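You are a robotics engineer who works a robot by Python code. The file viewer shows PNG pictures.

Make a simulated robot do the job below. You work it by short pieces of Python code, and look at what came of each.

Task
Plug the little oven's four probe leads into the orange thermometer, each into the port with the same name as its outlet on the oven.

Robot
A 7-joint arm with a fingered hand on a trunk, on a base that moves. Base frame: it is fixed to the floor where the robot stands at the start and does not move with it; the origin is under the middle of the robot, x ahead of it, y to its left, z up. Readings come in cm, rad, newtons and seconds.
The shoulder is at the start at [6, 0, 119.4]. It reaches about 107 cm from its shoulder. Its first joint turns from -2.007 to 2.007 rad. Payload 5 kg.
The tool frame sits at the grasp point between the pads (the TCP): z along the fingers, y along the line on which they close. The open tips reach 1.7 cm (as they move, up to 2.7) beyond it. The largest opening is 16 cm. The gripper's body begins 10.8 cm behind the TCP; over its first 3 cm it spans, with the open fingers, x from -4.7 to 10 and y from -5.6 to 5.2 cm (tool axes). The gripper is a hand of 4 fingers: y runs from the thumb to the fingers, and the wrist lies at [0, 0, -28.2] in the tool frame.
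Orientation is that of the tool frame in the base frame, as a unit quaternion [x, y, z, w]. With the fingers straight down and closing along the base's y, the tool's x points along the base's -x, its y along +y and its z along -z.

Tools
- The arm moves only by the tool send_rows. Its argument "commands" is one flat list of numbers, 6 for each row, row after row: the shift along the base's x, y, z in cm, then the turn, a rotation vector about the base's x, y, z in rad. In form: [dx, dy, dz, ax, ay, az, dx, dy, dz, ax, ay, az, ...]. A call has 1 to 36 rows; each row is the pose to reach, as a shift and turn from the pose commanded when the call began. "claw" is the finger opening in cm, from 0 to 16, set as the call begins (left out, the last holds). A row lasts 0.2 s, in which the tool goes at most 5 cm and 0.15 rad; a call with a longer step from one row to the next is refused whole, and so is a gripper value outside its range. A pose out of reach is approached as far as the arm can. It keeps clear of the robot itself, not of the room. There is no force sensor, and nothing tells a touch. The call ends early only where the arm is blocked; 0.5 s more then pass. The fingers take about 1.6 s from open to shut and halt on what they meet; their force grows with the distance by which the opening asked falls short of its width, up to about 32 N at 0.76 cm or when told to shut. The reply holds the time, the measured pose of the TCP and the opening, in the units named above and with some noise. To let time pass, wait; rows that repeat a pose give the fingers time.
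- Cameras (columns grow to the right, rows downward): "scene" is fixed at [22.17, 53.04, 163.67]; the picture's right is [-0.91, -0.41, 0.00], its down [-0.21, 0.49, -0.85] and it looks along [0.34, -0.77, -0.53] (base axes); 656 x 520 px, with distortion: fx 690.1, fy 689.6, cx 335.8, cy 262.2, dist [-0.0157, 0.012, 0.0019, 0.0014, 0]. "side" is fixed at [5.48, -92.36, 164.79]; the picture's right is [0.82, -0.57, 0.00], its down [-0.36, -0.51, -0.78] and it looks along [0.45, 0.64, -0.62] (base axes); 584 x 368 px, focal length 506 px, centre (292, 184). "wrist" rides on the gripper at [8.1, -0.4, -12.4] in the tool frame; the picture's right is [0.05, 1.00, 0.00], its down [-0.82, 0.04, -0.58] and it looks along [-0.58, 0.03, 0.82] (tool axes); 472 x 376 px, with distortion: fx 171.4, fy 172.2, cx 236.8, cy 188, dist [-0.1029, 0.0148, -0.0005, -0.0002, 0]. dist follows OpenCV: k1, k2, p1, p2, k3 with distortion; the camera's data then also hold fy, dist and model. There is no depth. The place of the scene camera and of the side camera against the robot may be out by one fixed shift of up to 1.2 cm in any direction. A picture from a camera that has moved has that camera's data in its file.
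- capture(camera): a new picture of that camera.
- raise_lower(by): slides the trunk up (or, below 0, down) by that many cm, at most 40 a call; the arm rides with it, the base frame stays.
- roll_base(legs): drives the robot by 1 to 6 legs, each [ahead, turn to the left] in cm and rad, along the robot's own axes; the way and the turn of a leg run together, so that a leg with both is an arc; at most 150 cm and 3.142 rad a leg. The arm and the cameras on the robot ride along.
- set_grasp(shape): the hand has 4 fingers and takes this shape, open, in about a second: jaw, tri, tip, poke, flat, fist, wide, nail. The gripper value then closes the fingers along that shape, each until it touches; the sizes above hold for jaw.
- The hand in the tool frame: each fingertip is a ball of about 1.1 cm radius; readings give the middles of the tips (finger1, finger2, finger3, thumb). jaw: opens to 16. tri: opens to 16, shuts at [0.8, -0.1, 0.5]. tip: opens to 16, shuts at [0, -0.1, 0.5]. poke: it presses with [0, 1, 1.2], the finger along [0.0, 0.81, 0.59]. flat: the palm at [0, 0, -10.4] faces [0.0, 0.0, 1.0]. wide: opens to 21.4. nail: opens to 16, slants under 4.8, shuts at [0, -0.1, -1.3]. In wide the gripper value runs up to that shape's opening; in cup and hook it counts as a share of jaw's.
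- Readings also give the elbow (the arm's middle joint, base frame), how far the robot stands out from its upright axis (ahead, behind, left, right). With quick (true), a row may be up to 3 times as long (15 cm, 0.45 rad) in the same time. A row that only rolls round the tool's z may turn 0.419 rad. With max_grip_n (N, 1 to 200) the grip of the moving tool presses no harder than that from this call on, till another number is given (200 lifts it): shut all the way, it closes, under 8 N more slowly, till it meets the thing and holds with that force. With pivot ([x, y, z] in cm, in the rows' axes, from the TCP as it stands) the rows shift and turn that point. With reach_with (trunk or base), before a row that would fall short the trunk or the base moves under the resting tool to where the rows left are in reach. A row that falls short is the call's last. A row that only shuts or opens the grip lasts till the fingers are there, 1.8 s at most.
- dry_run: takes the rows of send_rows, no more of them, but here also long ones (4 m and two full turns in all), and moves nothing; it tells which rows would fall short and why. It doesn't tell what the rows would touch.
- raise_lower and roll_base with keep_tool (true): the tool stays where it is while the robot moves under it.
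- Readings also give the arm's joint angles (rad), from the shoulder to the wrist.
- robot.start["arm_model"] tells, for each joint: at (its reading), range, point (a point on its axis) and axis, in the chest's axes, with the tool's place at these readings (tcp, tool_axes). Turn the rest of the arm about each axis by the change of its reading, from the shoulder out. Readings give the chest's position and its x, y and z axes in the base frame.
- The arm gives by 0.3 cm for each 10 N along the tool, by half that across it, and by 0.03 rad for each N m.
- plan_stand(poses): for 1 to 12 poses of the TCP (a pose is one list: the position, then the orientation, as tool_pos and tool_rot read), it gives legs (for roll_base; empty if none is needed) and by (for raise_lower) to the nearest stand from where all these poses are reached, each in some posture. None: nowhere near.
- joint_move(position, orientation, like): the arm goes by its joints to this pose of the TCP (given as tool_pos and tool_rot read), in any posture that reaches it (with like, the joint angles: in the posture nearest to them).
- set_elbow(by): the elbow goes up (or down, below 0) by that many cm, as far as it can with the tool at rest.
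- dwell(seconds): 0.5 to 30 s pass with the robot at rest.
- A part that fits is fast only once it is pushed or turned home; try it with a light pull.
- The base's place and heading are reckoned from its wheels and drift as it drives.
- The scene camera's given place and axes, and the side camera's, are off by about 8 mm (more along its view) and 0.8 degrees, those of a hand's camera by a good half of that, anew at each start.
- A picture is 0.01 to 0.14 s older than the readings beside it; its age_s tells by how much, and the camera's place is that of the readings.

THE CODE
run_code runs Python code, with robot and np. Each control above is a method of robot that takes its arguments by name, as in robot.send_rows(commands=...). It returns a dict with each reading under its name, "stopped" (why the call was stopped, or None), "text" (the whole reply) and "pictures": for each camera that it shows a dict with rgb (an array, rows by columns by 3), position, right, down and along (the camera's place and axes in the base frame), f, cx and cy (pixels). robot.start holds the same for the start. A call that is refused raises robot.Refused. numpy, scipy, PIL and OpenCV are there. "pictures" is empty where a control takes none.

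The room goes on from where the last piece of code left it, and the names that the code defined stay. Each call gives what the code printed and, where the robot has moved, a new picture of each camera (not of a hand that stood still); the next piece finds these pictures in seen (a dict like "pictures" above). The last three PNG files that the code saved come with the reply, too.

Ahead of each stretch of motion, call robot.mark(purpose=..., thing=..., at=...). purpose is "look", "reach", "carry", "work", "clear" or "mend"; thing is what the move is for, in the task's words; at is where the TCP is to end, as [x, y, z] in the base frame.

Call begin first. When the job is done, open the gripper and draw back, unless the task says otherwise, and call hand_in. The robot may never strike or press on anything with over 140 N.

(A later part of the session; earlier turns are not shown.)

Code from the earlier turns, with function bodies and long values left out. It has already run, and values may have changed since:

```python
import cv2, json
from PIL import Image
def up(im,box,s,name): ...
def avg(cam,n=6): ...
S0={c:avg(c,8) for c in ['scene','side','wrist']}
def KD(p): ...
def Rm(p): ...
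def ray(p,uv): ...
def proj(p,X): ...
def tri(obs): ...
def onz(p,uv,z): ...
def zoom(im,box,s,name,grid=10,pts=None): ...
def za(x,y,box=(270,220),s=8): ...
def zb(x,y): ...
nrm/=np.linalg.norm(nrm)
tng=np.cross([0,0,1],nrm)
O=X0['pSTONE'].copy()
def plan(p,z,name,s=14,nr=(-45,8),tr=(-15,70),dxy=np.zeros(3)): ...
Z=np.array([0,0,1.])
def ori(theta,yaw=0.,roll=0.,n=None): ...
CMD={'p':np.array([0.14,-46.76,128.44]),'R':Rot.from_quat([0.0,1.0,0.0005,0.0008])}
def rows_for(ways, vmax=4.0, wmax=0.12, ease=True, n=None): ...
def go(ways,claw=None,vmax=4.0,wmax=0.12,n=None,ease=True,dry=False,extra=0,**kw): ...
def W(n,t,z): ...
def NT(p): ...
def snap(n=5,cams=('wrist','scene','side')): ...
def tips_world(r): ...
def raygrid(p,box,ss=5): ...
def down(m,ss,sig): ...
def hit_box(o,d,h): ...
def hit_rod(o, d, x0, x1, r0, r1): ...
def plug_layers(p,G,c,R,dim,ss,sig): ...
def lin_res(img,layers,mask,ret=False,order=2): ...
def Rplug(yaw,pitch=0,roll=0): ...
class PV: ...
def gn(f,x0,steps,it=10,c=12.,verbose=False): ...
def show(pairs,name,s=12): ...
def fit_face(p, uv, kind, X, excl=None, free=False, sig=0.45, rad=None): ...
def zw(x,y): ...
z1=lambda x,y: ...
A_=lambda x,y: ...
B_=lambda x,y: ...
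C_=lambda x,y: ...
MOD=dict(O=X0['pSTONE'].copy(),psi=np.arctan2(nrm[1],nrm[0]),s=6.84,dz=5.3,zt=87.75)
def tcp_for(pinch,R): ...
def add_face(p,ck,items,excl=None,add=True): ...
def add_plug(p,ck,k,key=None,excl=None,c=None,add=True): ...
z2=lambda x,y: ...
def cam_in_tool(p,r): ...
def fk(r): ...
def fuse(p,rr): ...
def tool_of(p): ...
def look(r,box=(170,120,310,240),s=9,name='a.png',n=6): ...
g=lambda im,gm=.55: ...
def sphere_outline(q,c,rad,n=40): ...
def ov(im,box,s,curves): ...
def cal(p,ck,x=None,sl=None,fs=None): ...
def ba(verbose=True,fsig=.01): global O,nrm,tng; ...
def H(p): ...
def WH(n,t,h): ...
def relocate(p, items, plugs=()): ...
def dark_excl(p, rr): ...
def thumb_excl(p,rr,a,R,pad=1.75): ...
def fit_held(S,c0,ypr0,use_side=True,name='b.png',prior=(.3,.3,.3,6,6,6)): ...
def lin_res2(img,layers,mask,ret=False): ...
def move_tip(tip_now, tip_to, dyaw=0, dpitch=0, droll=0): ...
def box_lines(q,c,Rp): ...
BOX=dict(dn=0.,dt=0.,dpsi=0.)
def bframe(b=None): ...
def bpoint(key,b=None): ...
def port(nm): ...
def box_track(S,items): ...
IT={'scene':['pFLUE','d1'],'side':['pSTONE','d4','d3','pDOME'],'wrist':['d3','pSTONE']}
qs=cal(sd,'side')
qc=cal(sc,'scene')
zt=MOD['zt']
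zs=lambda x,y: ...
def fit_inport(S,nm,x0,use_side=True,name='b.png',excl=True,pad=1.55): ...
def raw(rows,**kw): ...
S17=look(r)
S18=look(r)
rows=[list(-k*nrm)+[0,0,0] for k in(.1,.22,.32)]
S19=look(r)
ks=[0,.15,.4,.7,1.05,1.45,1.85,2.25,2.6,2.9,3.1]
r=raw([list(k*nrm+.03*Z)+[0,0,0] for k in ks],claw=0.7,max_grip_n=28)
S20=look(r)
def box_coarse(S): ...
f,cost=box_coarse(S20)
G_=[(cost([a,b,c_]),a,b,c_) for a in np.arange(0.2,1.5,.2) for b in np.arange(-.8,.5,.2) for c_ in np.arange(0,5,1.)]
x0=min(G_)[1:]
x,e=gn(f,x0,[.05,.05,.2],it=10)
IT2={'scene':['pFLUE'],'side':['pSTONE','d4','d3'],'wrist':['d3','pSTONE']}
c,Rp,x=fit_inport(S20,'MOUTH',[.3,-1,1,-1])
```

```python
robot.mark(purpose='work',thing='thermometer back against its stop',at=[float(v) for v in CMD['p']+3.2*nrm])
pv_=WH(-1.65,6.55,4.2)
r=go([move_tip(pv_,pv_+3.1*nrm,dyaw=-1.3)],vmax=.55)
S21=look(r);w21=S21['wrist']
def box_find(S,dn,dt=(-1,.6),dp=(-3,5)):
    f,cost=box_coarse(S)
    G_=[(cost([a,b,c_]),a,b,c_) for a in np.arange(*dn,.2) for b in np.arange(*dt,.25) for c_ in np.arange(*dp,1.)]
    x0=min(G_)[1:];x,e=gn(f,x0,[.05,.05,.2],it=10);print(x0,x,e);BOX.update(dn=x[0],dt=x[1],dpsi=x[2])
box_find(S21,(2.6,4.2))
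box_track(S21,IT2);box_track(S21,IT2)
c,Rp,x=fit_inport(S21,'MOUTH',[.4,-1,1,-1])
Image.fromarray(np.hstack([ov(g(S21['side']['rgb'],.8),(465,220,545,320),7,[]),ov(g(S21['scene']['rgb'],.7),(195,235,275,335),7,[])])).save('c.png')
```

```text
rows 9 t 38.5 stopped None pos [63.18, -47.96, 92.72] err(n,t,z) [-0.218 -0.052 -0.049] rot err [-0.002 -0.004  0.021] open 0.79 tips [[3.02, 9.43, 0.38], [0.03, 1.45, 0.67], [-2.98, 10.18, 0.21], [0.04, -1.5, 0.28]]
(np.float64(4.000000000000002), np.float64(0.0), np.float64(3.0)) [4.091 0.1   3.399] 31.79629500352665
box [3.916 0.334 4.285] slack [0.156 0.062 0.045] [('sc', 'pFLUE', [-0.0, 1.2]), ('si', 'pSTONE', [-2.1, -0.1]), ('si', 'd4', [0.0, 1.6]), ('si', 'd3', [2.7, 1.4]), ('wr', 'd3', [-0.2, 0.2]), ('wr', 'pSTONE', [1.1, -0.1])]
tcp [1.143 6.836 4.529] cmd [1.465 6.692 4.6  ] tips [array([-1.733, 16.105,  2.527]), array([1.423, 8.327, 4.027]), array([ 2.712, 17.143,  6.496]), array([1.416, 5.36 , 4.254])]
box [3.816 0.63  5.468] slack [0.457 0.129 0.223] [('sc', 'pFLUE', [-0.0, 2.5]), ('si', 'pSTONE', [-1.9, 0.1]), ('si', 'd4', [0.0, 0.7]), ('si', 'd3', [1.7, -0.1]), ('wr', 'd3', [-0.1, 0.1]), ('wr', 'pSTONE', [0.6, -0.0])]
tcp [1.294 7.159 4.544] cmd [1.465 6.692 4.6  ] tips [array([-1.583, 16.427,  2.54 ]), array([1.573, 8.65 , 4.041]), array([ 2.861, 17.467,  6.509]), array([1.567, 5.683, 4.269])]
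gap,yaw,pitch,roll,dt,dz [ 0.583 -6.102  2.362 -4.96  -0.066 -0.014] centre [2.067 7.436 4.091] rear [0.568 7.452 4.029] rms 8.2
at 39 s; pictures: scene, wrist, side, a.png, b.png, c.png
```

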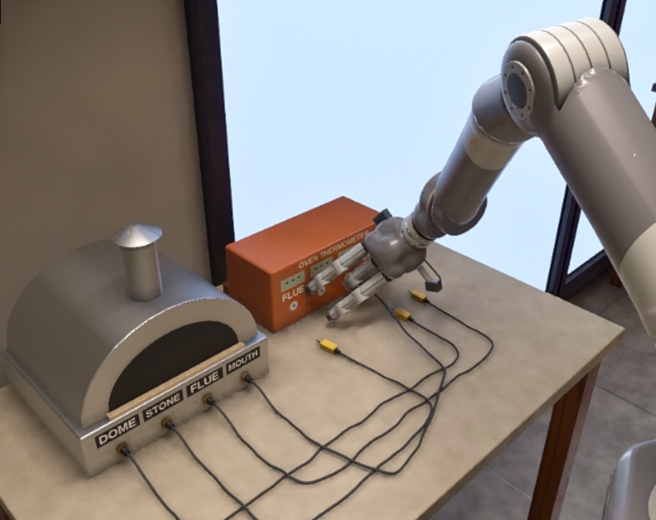

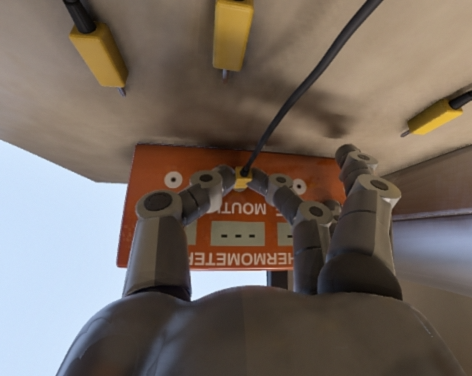

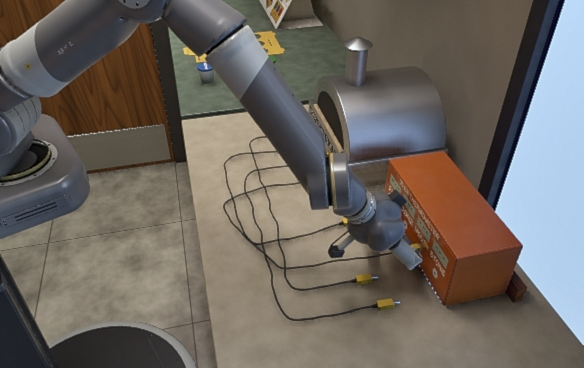

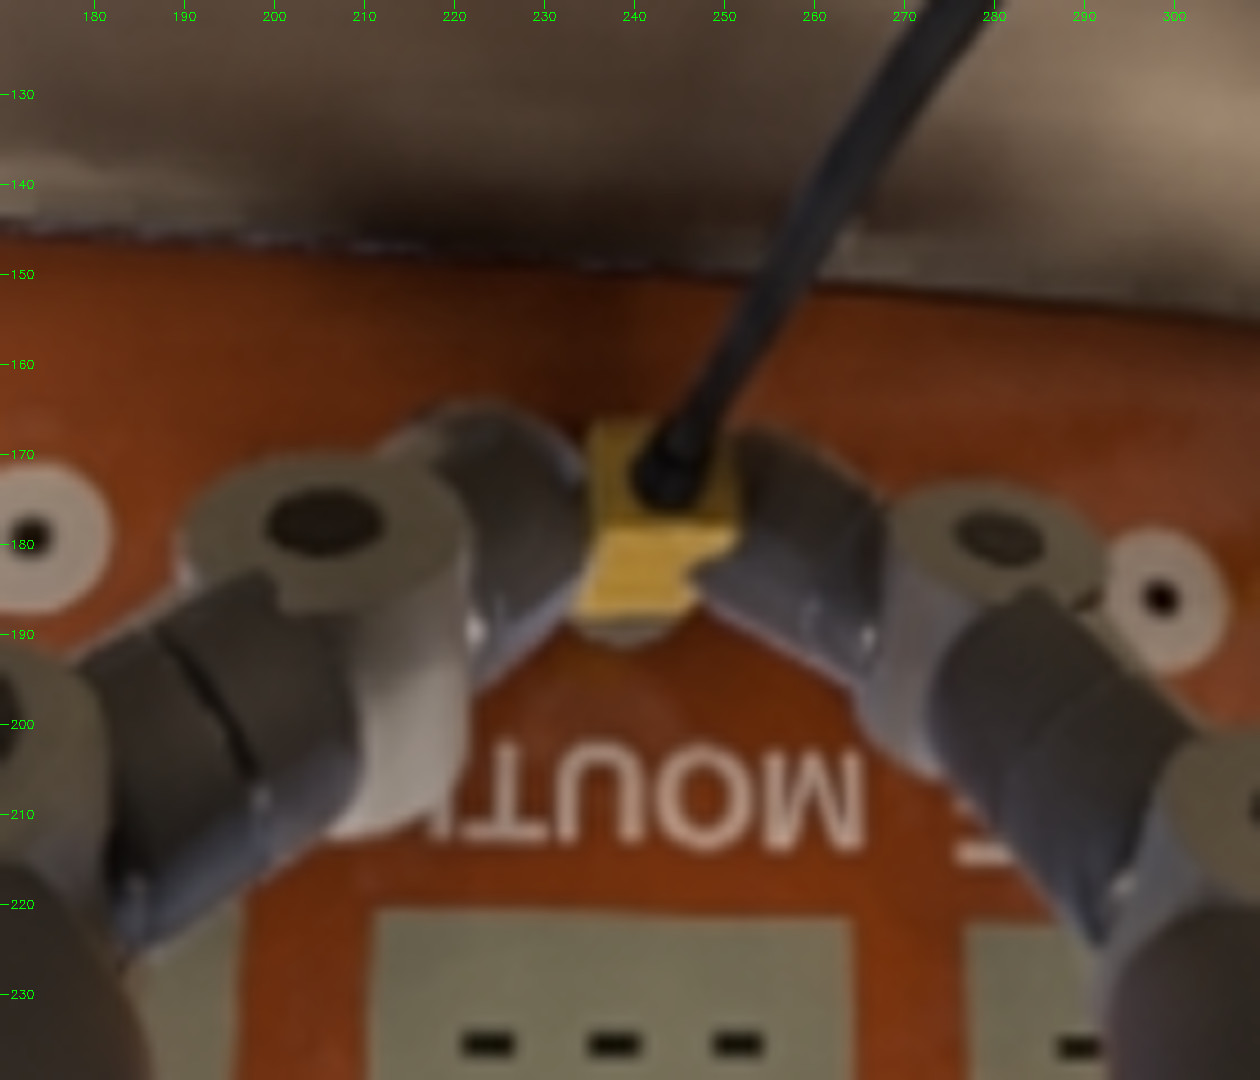

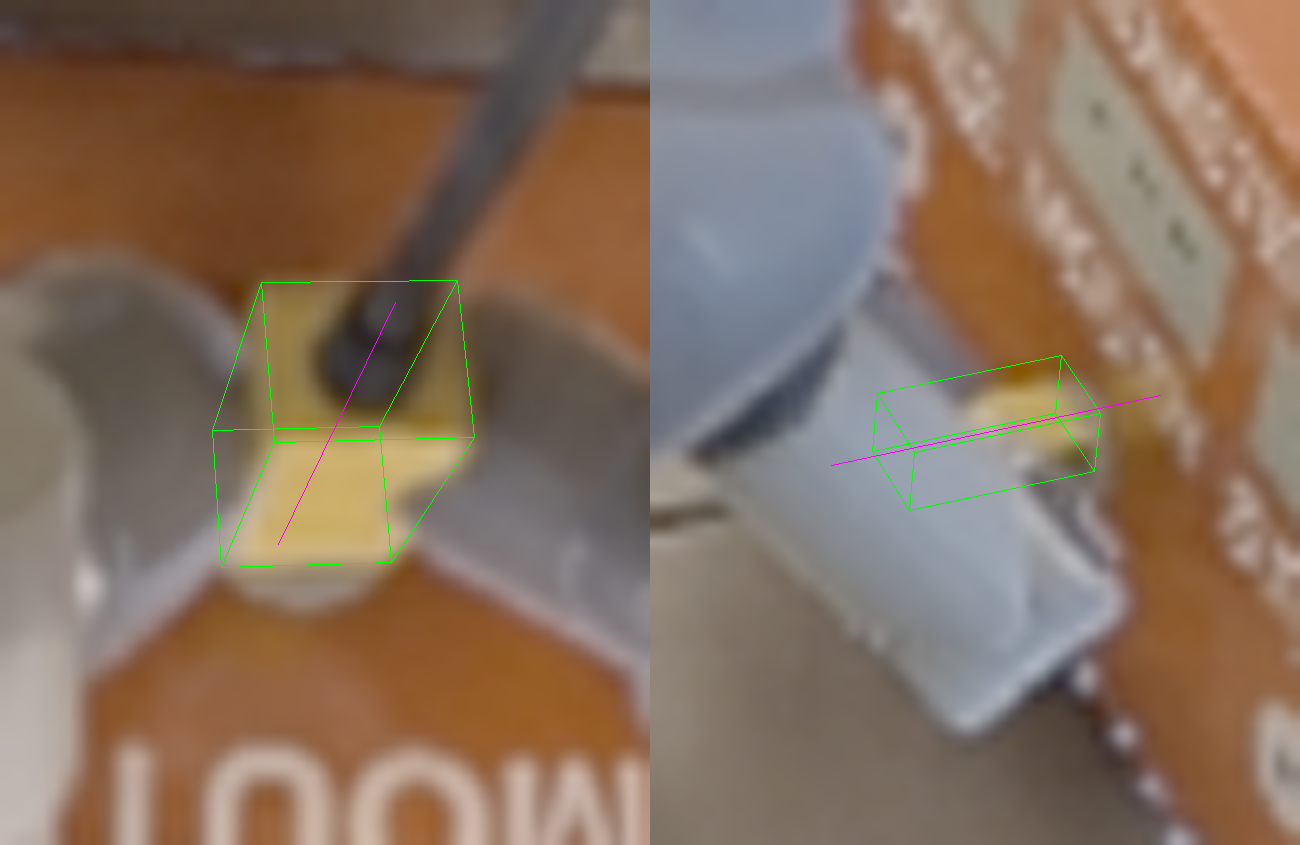

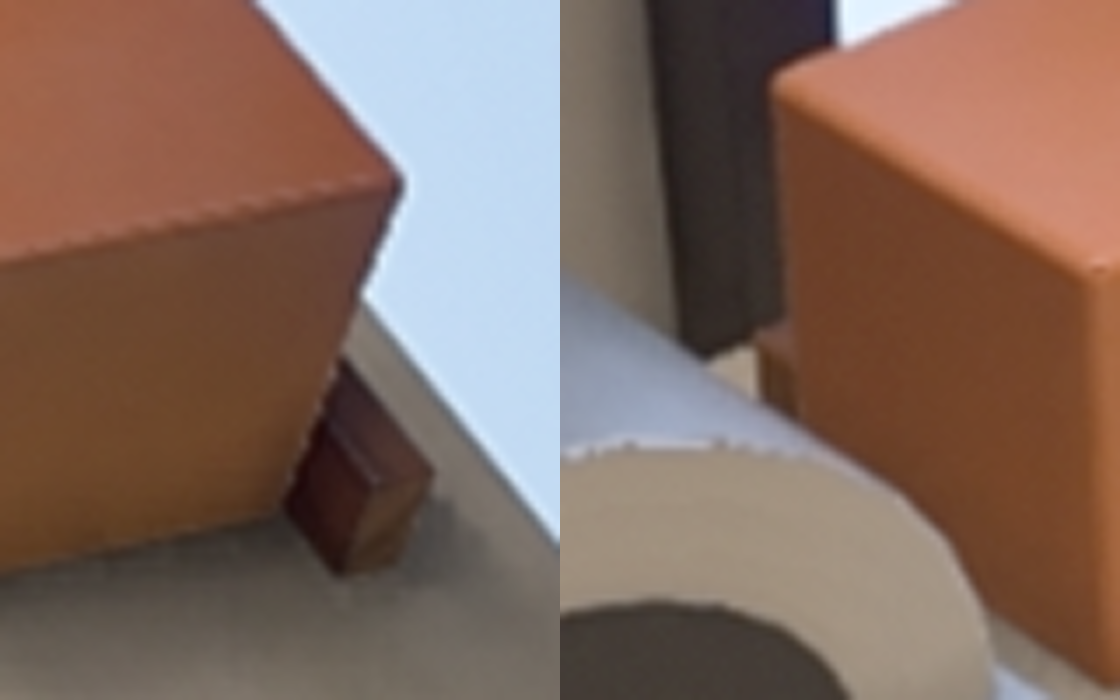

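```python
pr=H(onz(qs,za(402,180,(465,220),7),zt+13));pl=H(onz(qc,za(213,80,(195,235),7),zt+13))
print(pr,pl,pr-[12.596,-4.785,13],pl-[12.225,25.441,13])
dr=pr-[12.596,-4.785,13];dl=pl-[12.225,25.441,13]
dpsi=np.degrees((dr[0]-dl[0])/30.2);BOX.update(dn=(dr[0]+dl[0])/2,dt=(dr[1]+dl[1])/2-12.5*np.radians(dpsi),dpsi=dpsi);print(BOX)
w21['slack']=np.zeros(6)
for i in range(3): box_track(S21,{'scene':['pFLUE','d1'],'side':['pSTONE','d4','d3'],'wrist':['d3','pSTONE']})
c,Rp,x=fit_inport(S21,'MOUTH',[.4,-1,1,-1])
```

```text
[15.947 -4.659 13.   ] [15.985 25.318 13.   ] [3.351 0.126 0.   ] [ 3.76  -0.123  0.   ]
{'dn': np.float64(3.555539693741208), 'dt': np.float64(0.17053101866533354), 'dpsi': np.float64(-0.7751869030640115)}
box [ 3.41   0.079 -0.128] slack [-0.015  0.09   0.027] [('sc', 'pFLUE', [-0.1, 0.0]), ('sc', 'd1', [0.2, -0.1]), ('si', 'pSTONE', [0.0, -0.0]), ('si', 'd4', [-0.1, -0.2]), ('si', 'd3', [0.0, 0.3]), ('wr', 'd3', [0.0, -0.1]), ('wr', 'pSTONE', [-0.0, 0.1])]
tcp [1.156 6.656 4.562] cmd [1.465 6.692 4.6  ] tips [array([-1.718, 15.924,  2.55 ]), array([1.436, 8.146, 4.058]), array([ 2.727, 16.965,  6.519]), array([1.428, 5.18 , 4.288])]
box [ 3.406  0.084 -0.101] slack [-0.008  0.089  0.024] [('sc', 'pFLUE', [-0.1, 0.1]), ('sc', 'd1', [0.2, -0.1]), ('si', 'pSTONE', [0.0, 0.0]), ('si', 'd4', [-0.1, -0.2]), ('si', 'd3', [0.0, 0.1]), ('wr', 'd3', [0.0, -0.1]), ('wr', 'pSTONE', [-0.0, 0.1])]
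tcp [1.152 6.663 4.562] cmd [1.465 6.692 4.6  ] tips [array([-1.722, 15.93 ,  2.55 ]), array([1.431, 8.153, 4.058]), array([ 2.723, 16.971,  6.518]), array([1.424, 5.186, 4.288])]
box [ 3.406  0.077 -0.12 ] slack [-0.015  0.088  0.02 ] [('sc', 'pFLUE', [-0.1, 0.0]), ('sc', 'd1', [0.3, -0.1]), ('si', 'pSTONE', [-0.0, -0.0]), ('si', 'd4', [-0.1, -0.2]), ('si', 'd3', [0.1, 0.1]), ('wr', 'd3', [0.0, -0.1]), ('wr', 'pSTONE', [-0.0, 0.1])]
tcp [1.149 6.656 4.562] cmd [1.465 6.692 4.6  ] tips [array([-1.725, 15.923,  2.549]), array([1.429, 8.146, 4.058]), array([ 2.72 , 16.964,  6.518]), array([1.421, 5.179, 4.288])]
gap,yaw,pitch,roll,dt,dz [ 0.185 -0.991  2.015 -4.874 -0.055  0.037] centre [1.715 6.888 4.168] rear [0.216 6.917 4.115] rms 6.9
at 39 s; pictures: b.png
```

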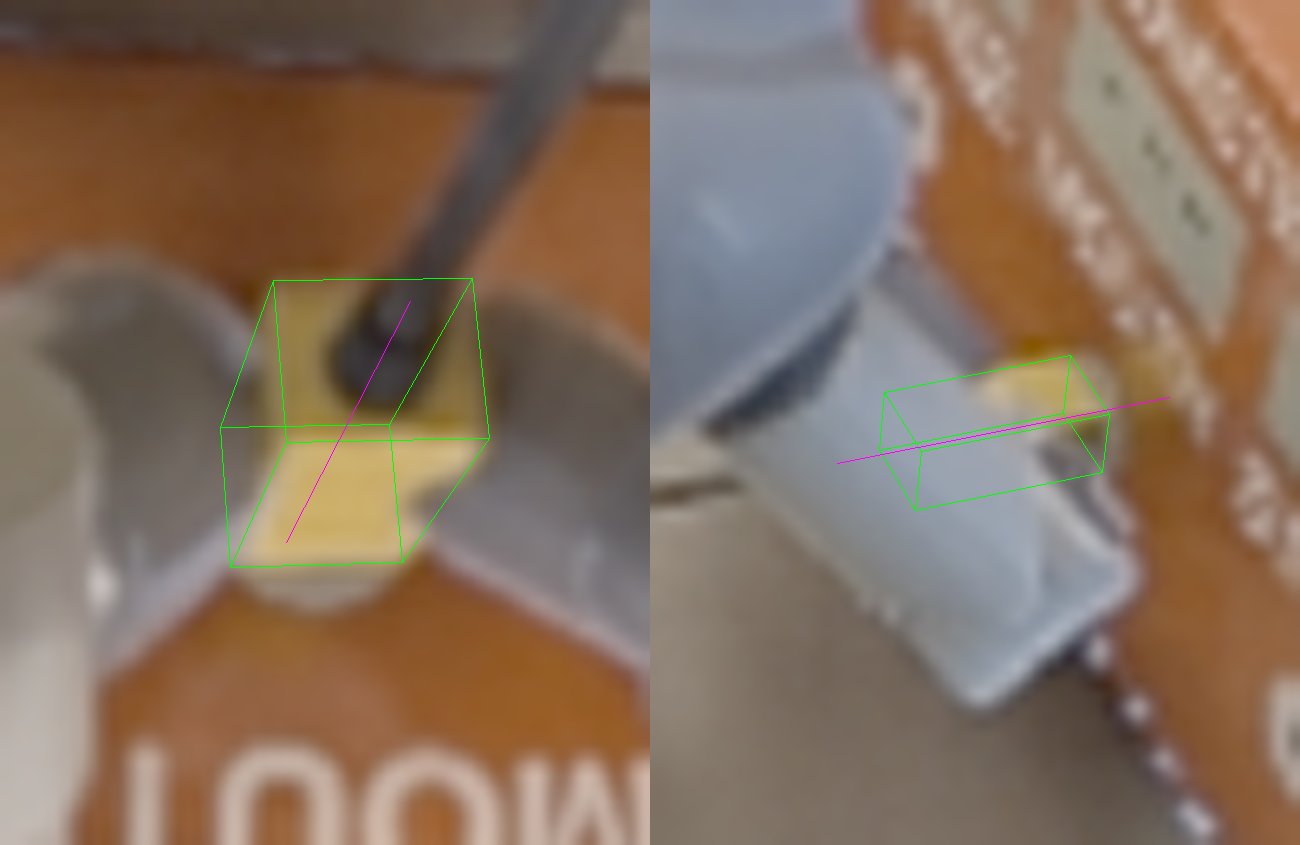

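```python
R44=ori(44,4.5,1.0)
PINCH=np.array([0,0.02,0.48])
tgt=tcp_for(WH(0.12,6.93,4.15),R44)
robot.mark(purpose='work',thing='MOUTH lead plug into MOUTH port',at=[float(v) for v in tgt+1.3*nrm])
r=go([(CMD['p']-.3*nrm+.05*tng,None),(tgt,R44)],vmax=.4,claw=1.9)
S22=look(r);w22=S22['wrist']
IT3={'scene':['pFLUE','d1'],'side':['pSTONE','d4','d3'],'wrist':['d3','pSTONE']}
for i in range(2): box_track(S22,IT3)
c,Rp,x=fit_inport(S22,'MOUTH',[.2,-1,1,-1])
```

```text
rows 7 t 40.5 stopped None pos [61.88, -47.35, 92.55] err(n,t,z) [ 0.025 -0.129 -0.114] rot err [-0.005 -0.001 -0.003] open 1.98 tips [[2.99, 12.36, -1.41], [0.0, 2.05, 0.63], [-2.92, 12.39, -1.42], [0.06, -2.11, 0.37]]
box [ 3.41   0.094 -0.107] slack [-0.013  0.155 -0.009] [('sc', 'pFLUE', [-0.2, 0.1]), ('sc', 'd1', [0.1, -0.0]), ('si', 'pSTONE', [0.0, -0.0]), ('si', 'd4', [-0.0, -0.0]), ('si', 'd3', [0.0, 0.3]), ('wr', 'd3', [-0.1, 0.1]), ('wr', 'pSTONE', [0.0, -0.0])]
tcp [-0.067  6.809  4.501] cmd [-0.21   6.878  4.495] tips [array([-4.134, 18.905,  3.584]), array([0.212, 8.892, 4.072]), array([ 0.101, 19.212,  7.695]), array([0.307, 4.725, 4.169])]
box [ 3.412  0.093 -0.091] slack [-0.014  0.16  -0.003] [('sc', 'pFLUE', [-0.2, 0.1]), ('sc', 'd1', [0.1, -0.0]), ('si', 'pSTONE', [0.0, -0.0]), ('si', 'd4', [-0.0, -0.0]), ('si', 'd3', [0.0, 0.3]), ('wr', 'd3', [-0.1, 0.1]), ('wr', 'pSTONE', [0.1, -0.0])]
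tcp [-0.06   6.809  4.505] cmd [-0.21   6.878  4.495] tips [array([-4.128, 18.905,  3.587]), array([0.219, 8.892, 4.075]), array([ 0.107, 19.212,  7.698]), array([0.314, 4.725, 4.172])]
gap,yaw,pitch,roll,dt,dz [ 0.17  -1.597  3.525 -2.803 -0.059  0.038] centre [1.74  6.917 4.126] rear [0.244 6.961 4.033] rms 9.3
at 40 s; pictures: scene, wrist, side, a.png, b.png
```

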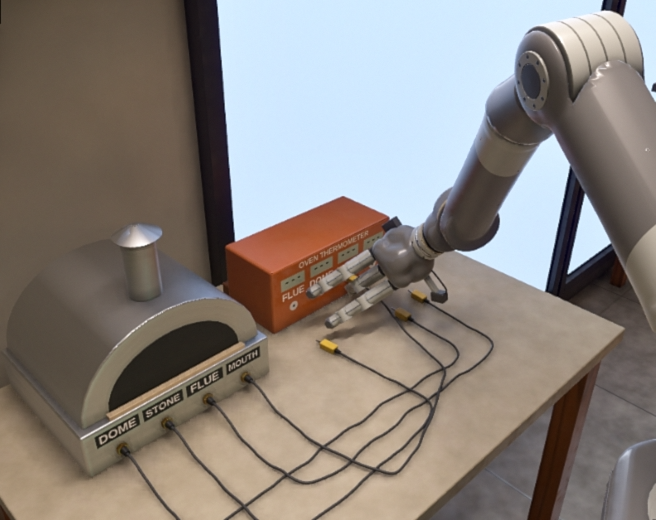

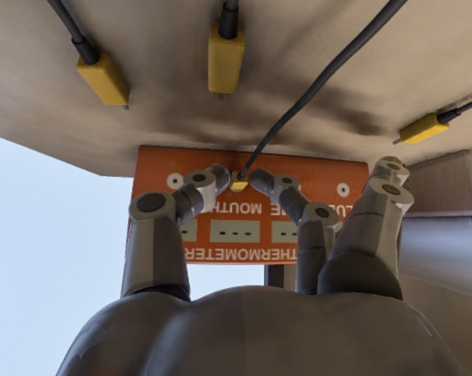

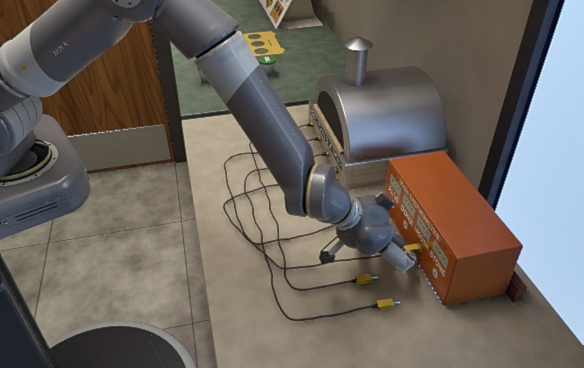

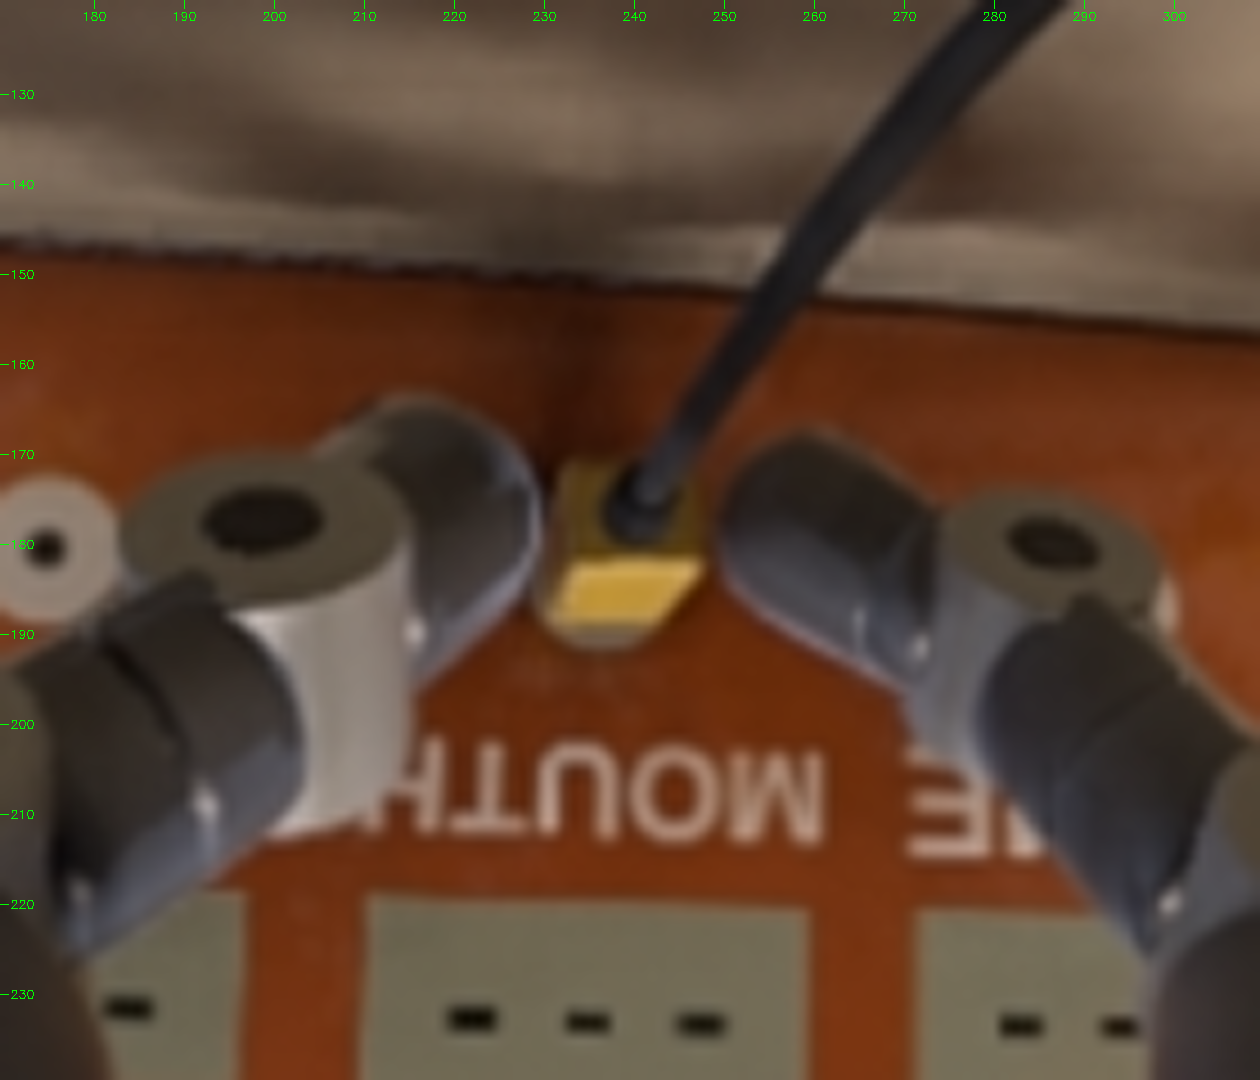

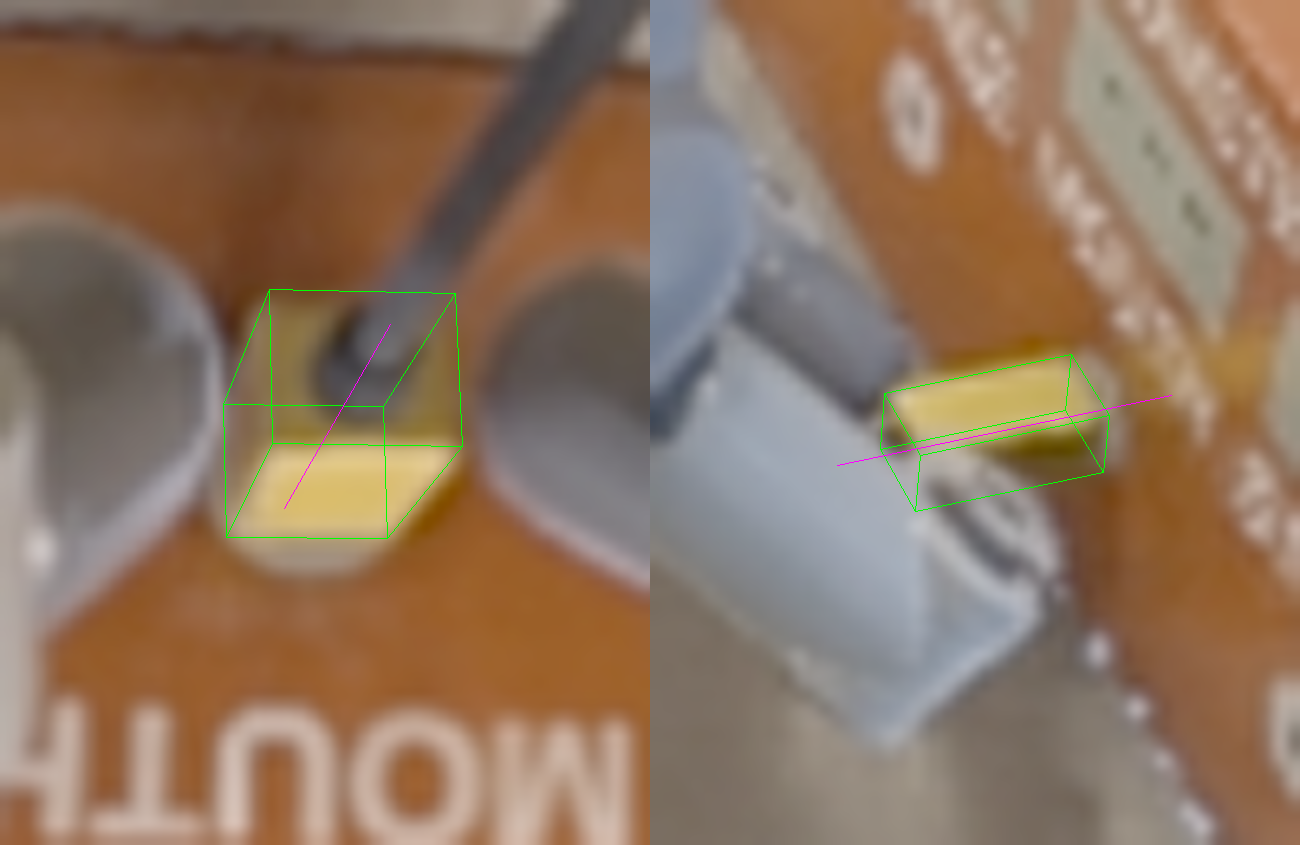

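```python
ks=[0,0,0,0,.05,.2,.45,.7,.95,1.15,1.25]
r=raw([list((k-.08)*nrm+.04*Z+.03*tng)+[0,0,0] for k in ks],claw=0,max_grip_n=26)
S23=look(r);w23=S23['wrist']
BOX['dn']+=.45
for i in range(3): box_track(S23,IT3)
c,Rp,x=fit_inport(S23,'MOUTH',[.1,-1,1,-1])
Image.fromarray(np.hstack([ov(g(S23['side']['rgb'],.8),(465,220,545,320),7,[]),ov(g(S23['scene']['rgb'],.7),(195,235,275,335),7,[])])).save('c.png')
```

```text
t 43.0 None err [-0.82  -0.197 -0.074] open 1.18 [[3.04, 10.24, 0.19], [0.0, 1.51, 0.63], [-2.97, 10.29, 0.21], [0.03, -1.6, 0.36]]
box [ 3.44   0.081 -0.136] slack [0.081 0.124 0.049] [('sc', 'pFLUE', [-0.3, -0.0]), ('sc', 'd1', [0.0, 0.1]), ('si', 'pSTONE', [0.1, -0.1]), ('si', 'd4', [-0.0, 0.2]), ('si', 'd3', [-0.3, 3.4]), ('wr', 'd3', [-0.0, 0.0]), ('wr', 'pSTONE', [0.1, 0.0])]
tcp [0.218 6.786 4.478] cmd [0.96  6.908 4.535] tips [array([-2.637, 16.863,  2.373]), array([0.534, 8.33 , 4.042]), array([ 1.714, 17.197,  6.506]), array([0.567, 5.211, 4.177])]
box [ 3.412  0.089 -0.079] slack [0.091 0.122 0.032] [('sc', 'pFLUE', [-0.2, 0.1]), ('sc', 'd1', [0.2, -0.1]), ('si', 'pSTONE', [-0.0, -0.1]), ('si', 'd4', [-0.1, 0.1]), ('si', 'd3', [0.1, 0.2]), ('wr', 'd3', [-0.0, 0.0]), ('wr', 'pSTONE', [0.0, 0.0])]
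tcp [0.199 6.794 4.48 ] cmd [0.96  6.908 4.535] tips [array([-2.656, 16.871,  2.374]), array([0.516, 8.339, 4.043]), array([ 1.696, 17.205,  6.507]), array([0.548, 5.22 , 4.178])]
box [ 3.408  0.086 -0.094] slack [0.088 0.122 0.028] [('sc', 'pFLUE', [-0.1, 0.1]), ('sc', 'd1', [0.2, -0.0]), ('si', 'pSTONE', [0.0, -0.1]), ('si', 'd4', [-0.1, 0.0]), ('si', 'd3', [0.1, 0.3]), ('wr', 'd3', [-0.0, 0.0]), ('wr', 'pSTONE', [0.0, 0.0])]
tcp [0.196 6.79  4.48 ] cmd [0.96  6.908 4.535] tips [array([-2.659, 16.867,  2.375]), array([0.513, 8.335, 4.043]), array([ 1.693, 17.202,  6.507]), array([0.545, 5.216, 4.179])]
gap,yaw,pitch,roll,dt,dz [ 0.073 -0.269  2.815 -1.701 -0.099  0.065] centre [1.832 6.83  4.178] rear [0.333 6.84  4.105] rms 9.8
at 43 s; pictures: scene, wrist, side, a.png, b.png, c.png
```

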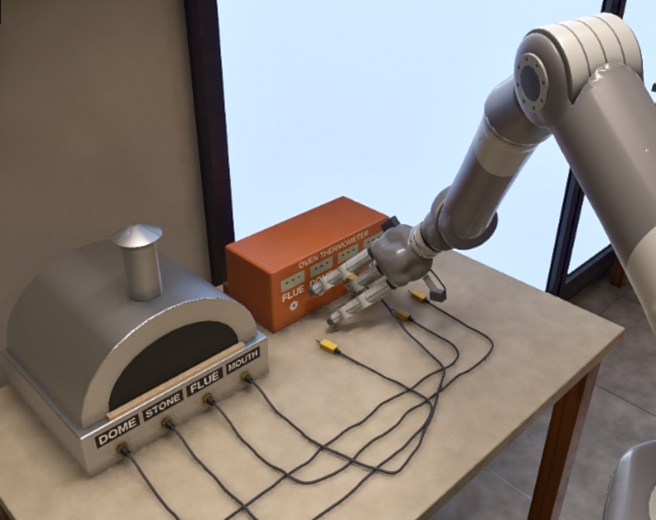

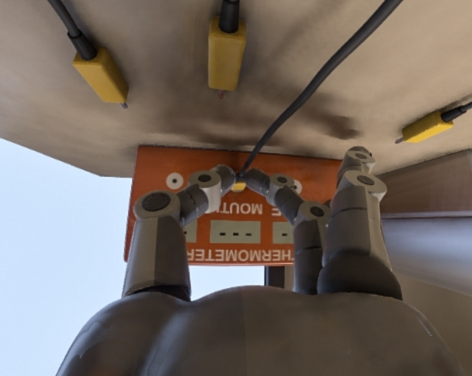

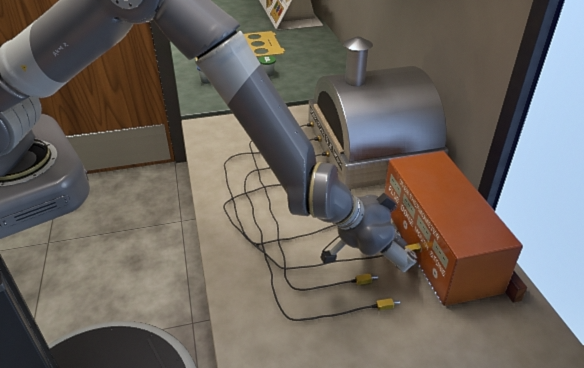

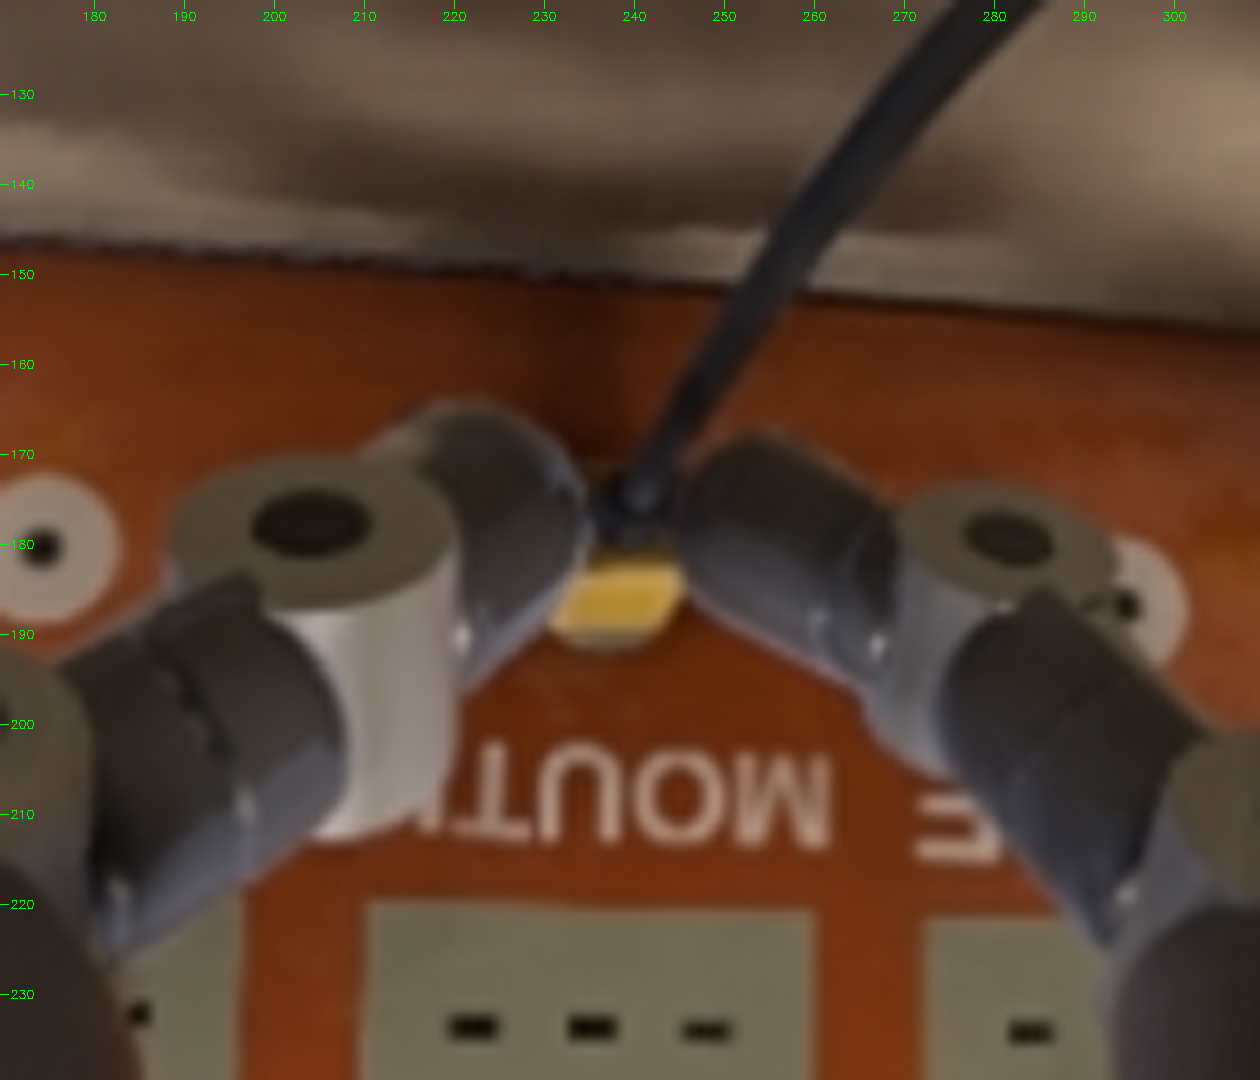

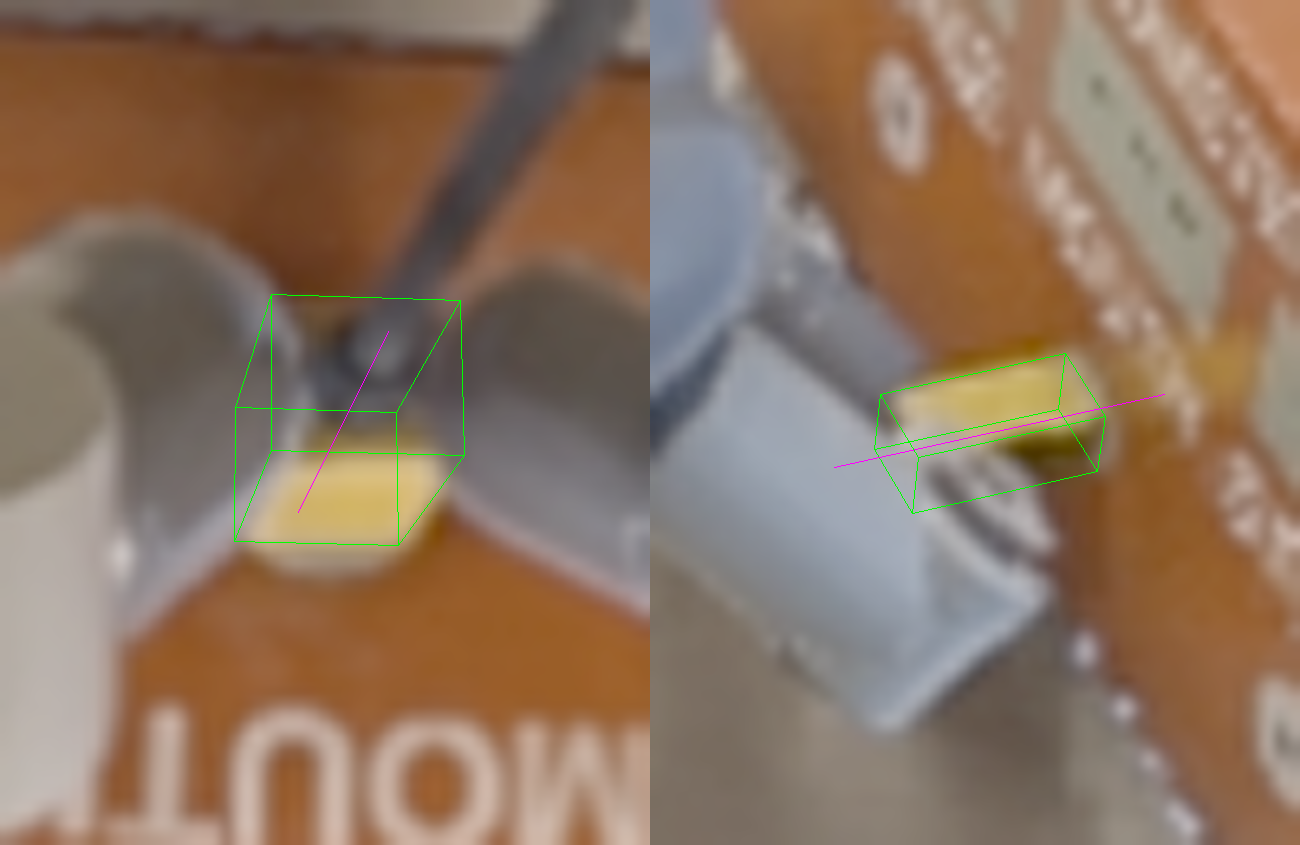

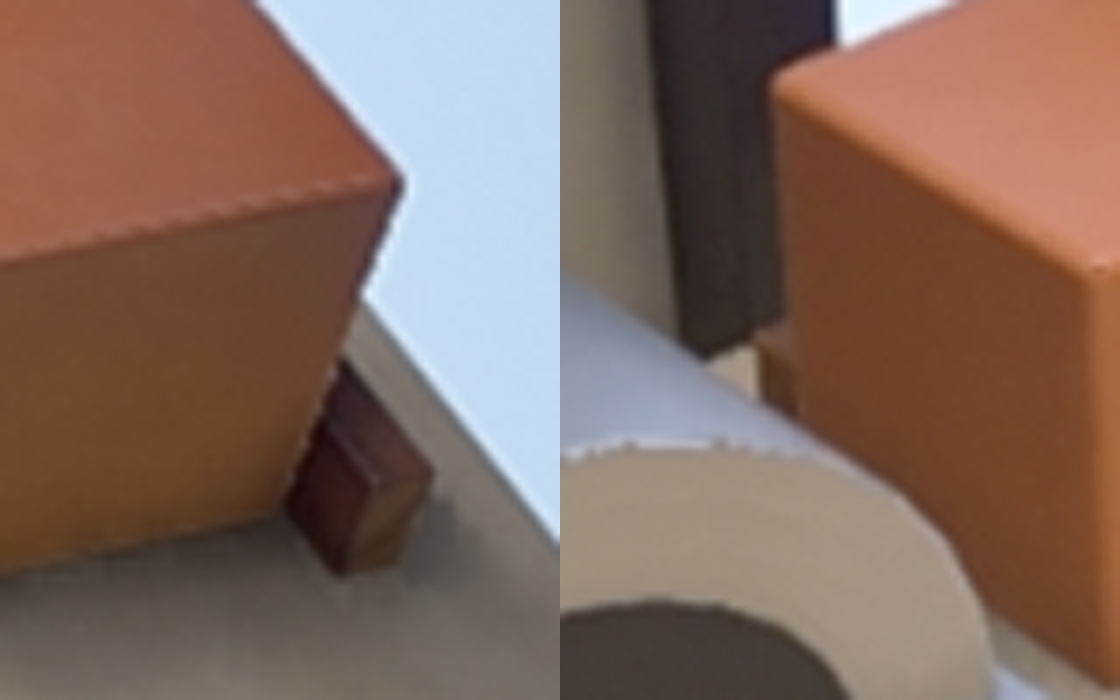

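```python
robot.mark(purpose='work',thing='MOUTH lead plug, light pull',at=[float(v) for v in CMD['p']-1.2*nrm])
r=raw([list(-k*nrm-.06*tng*k)+[0,0,0] for k in(.35,.75,1.05,1.2)])
S24=look(r);w24=S24['wrist']
for i in range(2): box_track(S24,IT3)
c,Rp,x=fit_inport(S24,'MOUTH',[.1,-1,1,-1])
def plan2(p,ck,name,h=.4,s=22,nr=(-32,6),tr=(-10,42)):
    q=cal(p,ck);N,T=np.meshgrid(np.arange(nr[1],nr[0],-1/s),np.arange(tr[1],tr[0],-1/s),indexing='ij')
    X=O[None,None]+N[...,None]*nrm+T[...,None]*tng; X[...,2]=MOD['zt']+h
    uv=proj(q,X.reshape(-1,3)).reshape(N.shape+(2,)).astype(np.float32)
    im=cv2.remap(p['rgb'],uv[...,0],uv[...,1],cv2.INTER_CUBIC)
    for n in range(-30,nr[1],5): cv2.putText(im,str(n),(0,int((nr[1]-n)*s)+4),0,.45,(0,255,0),1)
    for t in range(tr[0],tr[1],5): cv2.putText(im,str(t),(int((tr[1]-t)*s)-8,12),0,.45,(0,255,0),1)
    Image.fromarray(im).save(name)
plan2(S24['scene'],'scene','a.png');plan2(S24['side'],'side','c.png')
```

```text
t 43.9 None err [0.325 0.047 0.076] open 1.14 [[3.04, 10.24, 0.19], [0.0, 1.51, 0.63], [-2.97, 10.29, 0.21], [0.01, -1.63, 0.27]]
box [ 3.406  0.083 -0.091] slack [-0.007  0.018  0.012] [('sc', 'pFLUE', [-0.1, 0.1]), ('sc', 'd1', [0.1, 0.0]), ('si', 'pSTONE', [-0.0, -0.1]), ('si', 'd4', [-0.1, -0.0]), ('si', 'd3', [0.1, 0.3]), ('wr', 'd3', [0.0, -0.0]), ('wr', 'pSTONE', [-0.0, 0.0])]
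tcp [0.093 6.858 4.502] cmd [-0.24   6.836  4.535] tips [array([-2.75 , 16.937,  2.384]), array([0.412, 8.404, 4.07 ]), array([ 1.567, 17.269,  6.553]), array([0.4 , 5.25, 4.28])]
box [ 3.407  0.087 -0.09 ] slack [-0.004  0.019  0.013] [('sc', 'pFLUE', [-0.1, 0.0]), ('sc', 'd1', [0.1, -0.0]), ('si', 'pSTONE', [-0.0, -0.1]), ('si', 'd4', [-0.1, -0.0]), ('si', 'd3', [0.1, 0.3]), ('wr', 'd3', [-0.0, -0.0]), ('wr', 'pSTONE', [0.0, 0.0])]
tcp [0.094 6.862 4.503] cmd [-0.24   6.836  4.535] tips [array([-2.749, 16.94 ,  2.386]), array([0.413, 8.407, 4.071]), array([ 1.567, 17.272,  6.555]), array([0.401, 5.253, 4.281])]
gap,yaw,pitch,roll,dt,dz [ 0.048 -0.885  1.519 -1.989 -0.051  0.006] centre [1.854 6.896 4.156] rear [0.355 6.921 4.116] rms 9.9
at 44 s; pictures: scene, wrist, side, b.png, a.png, c.png
```

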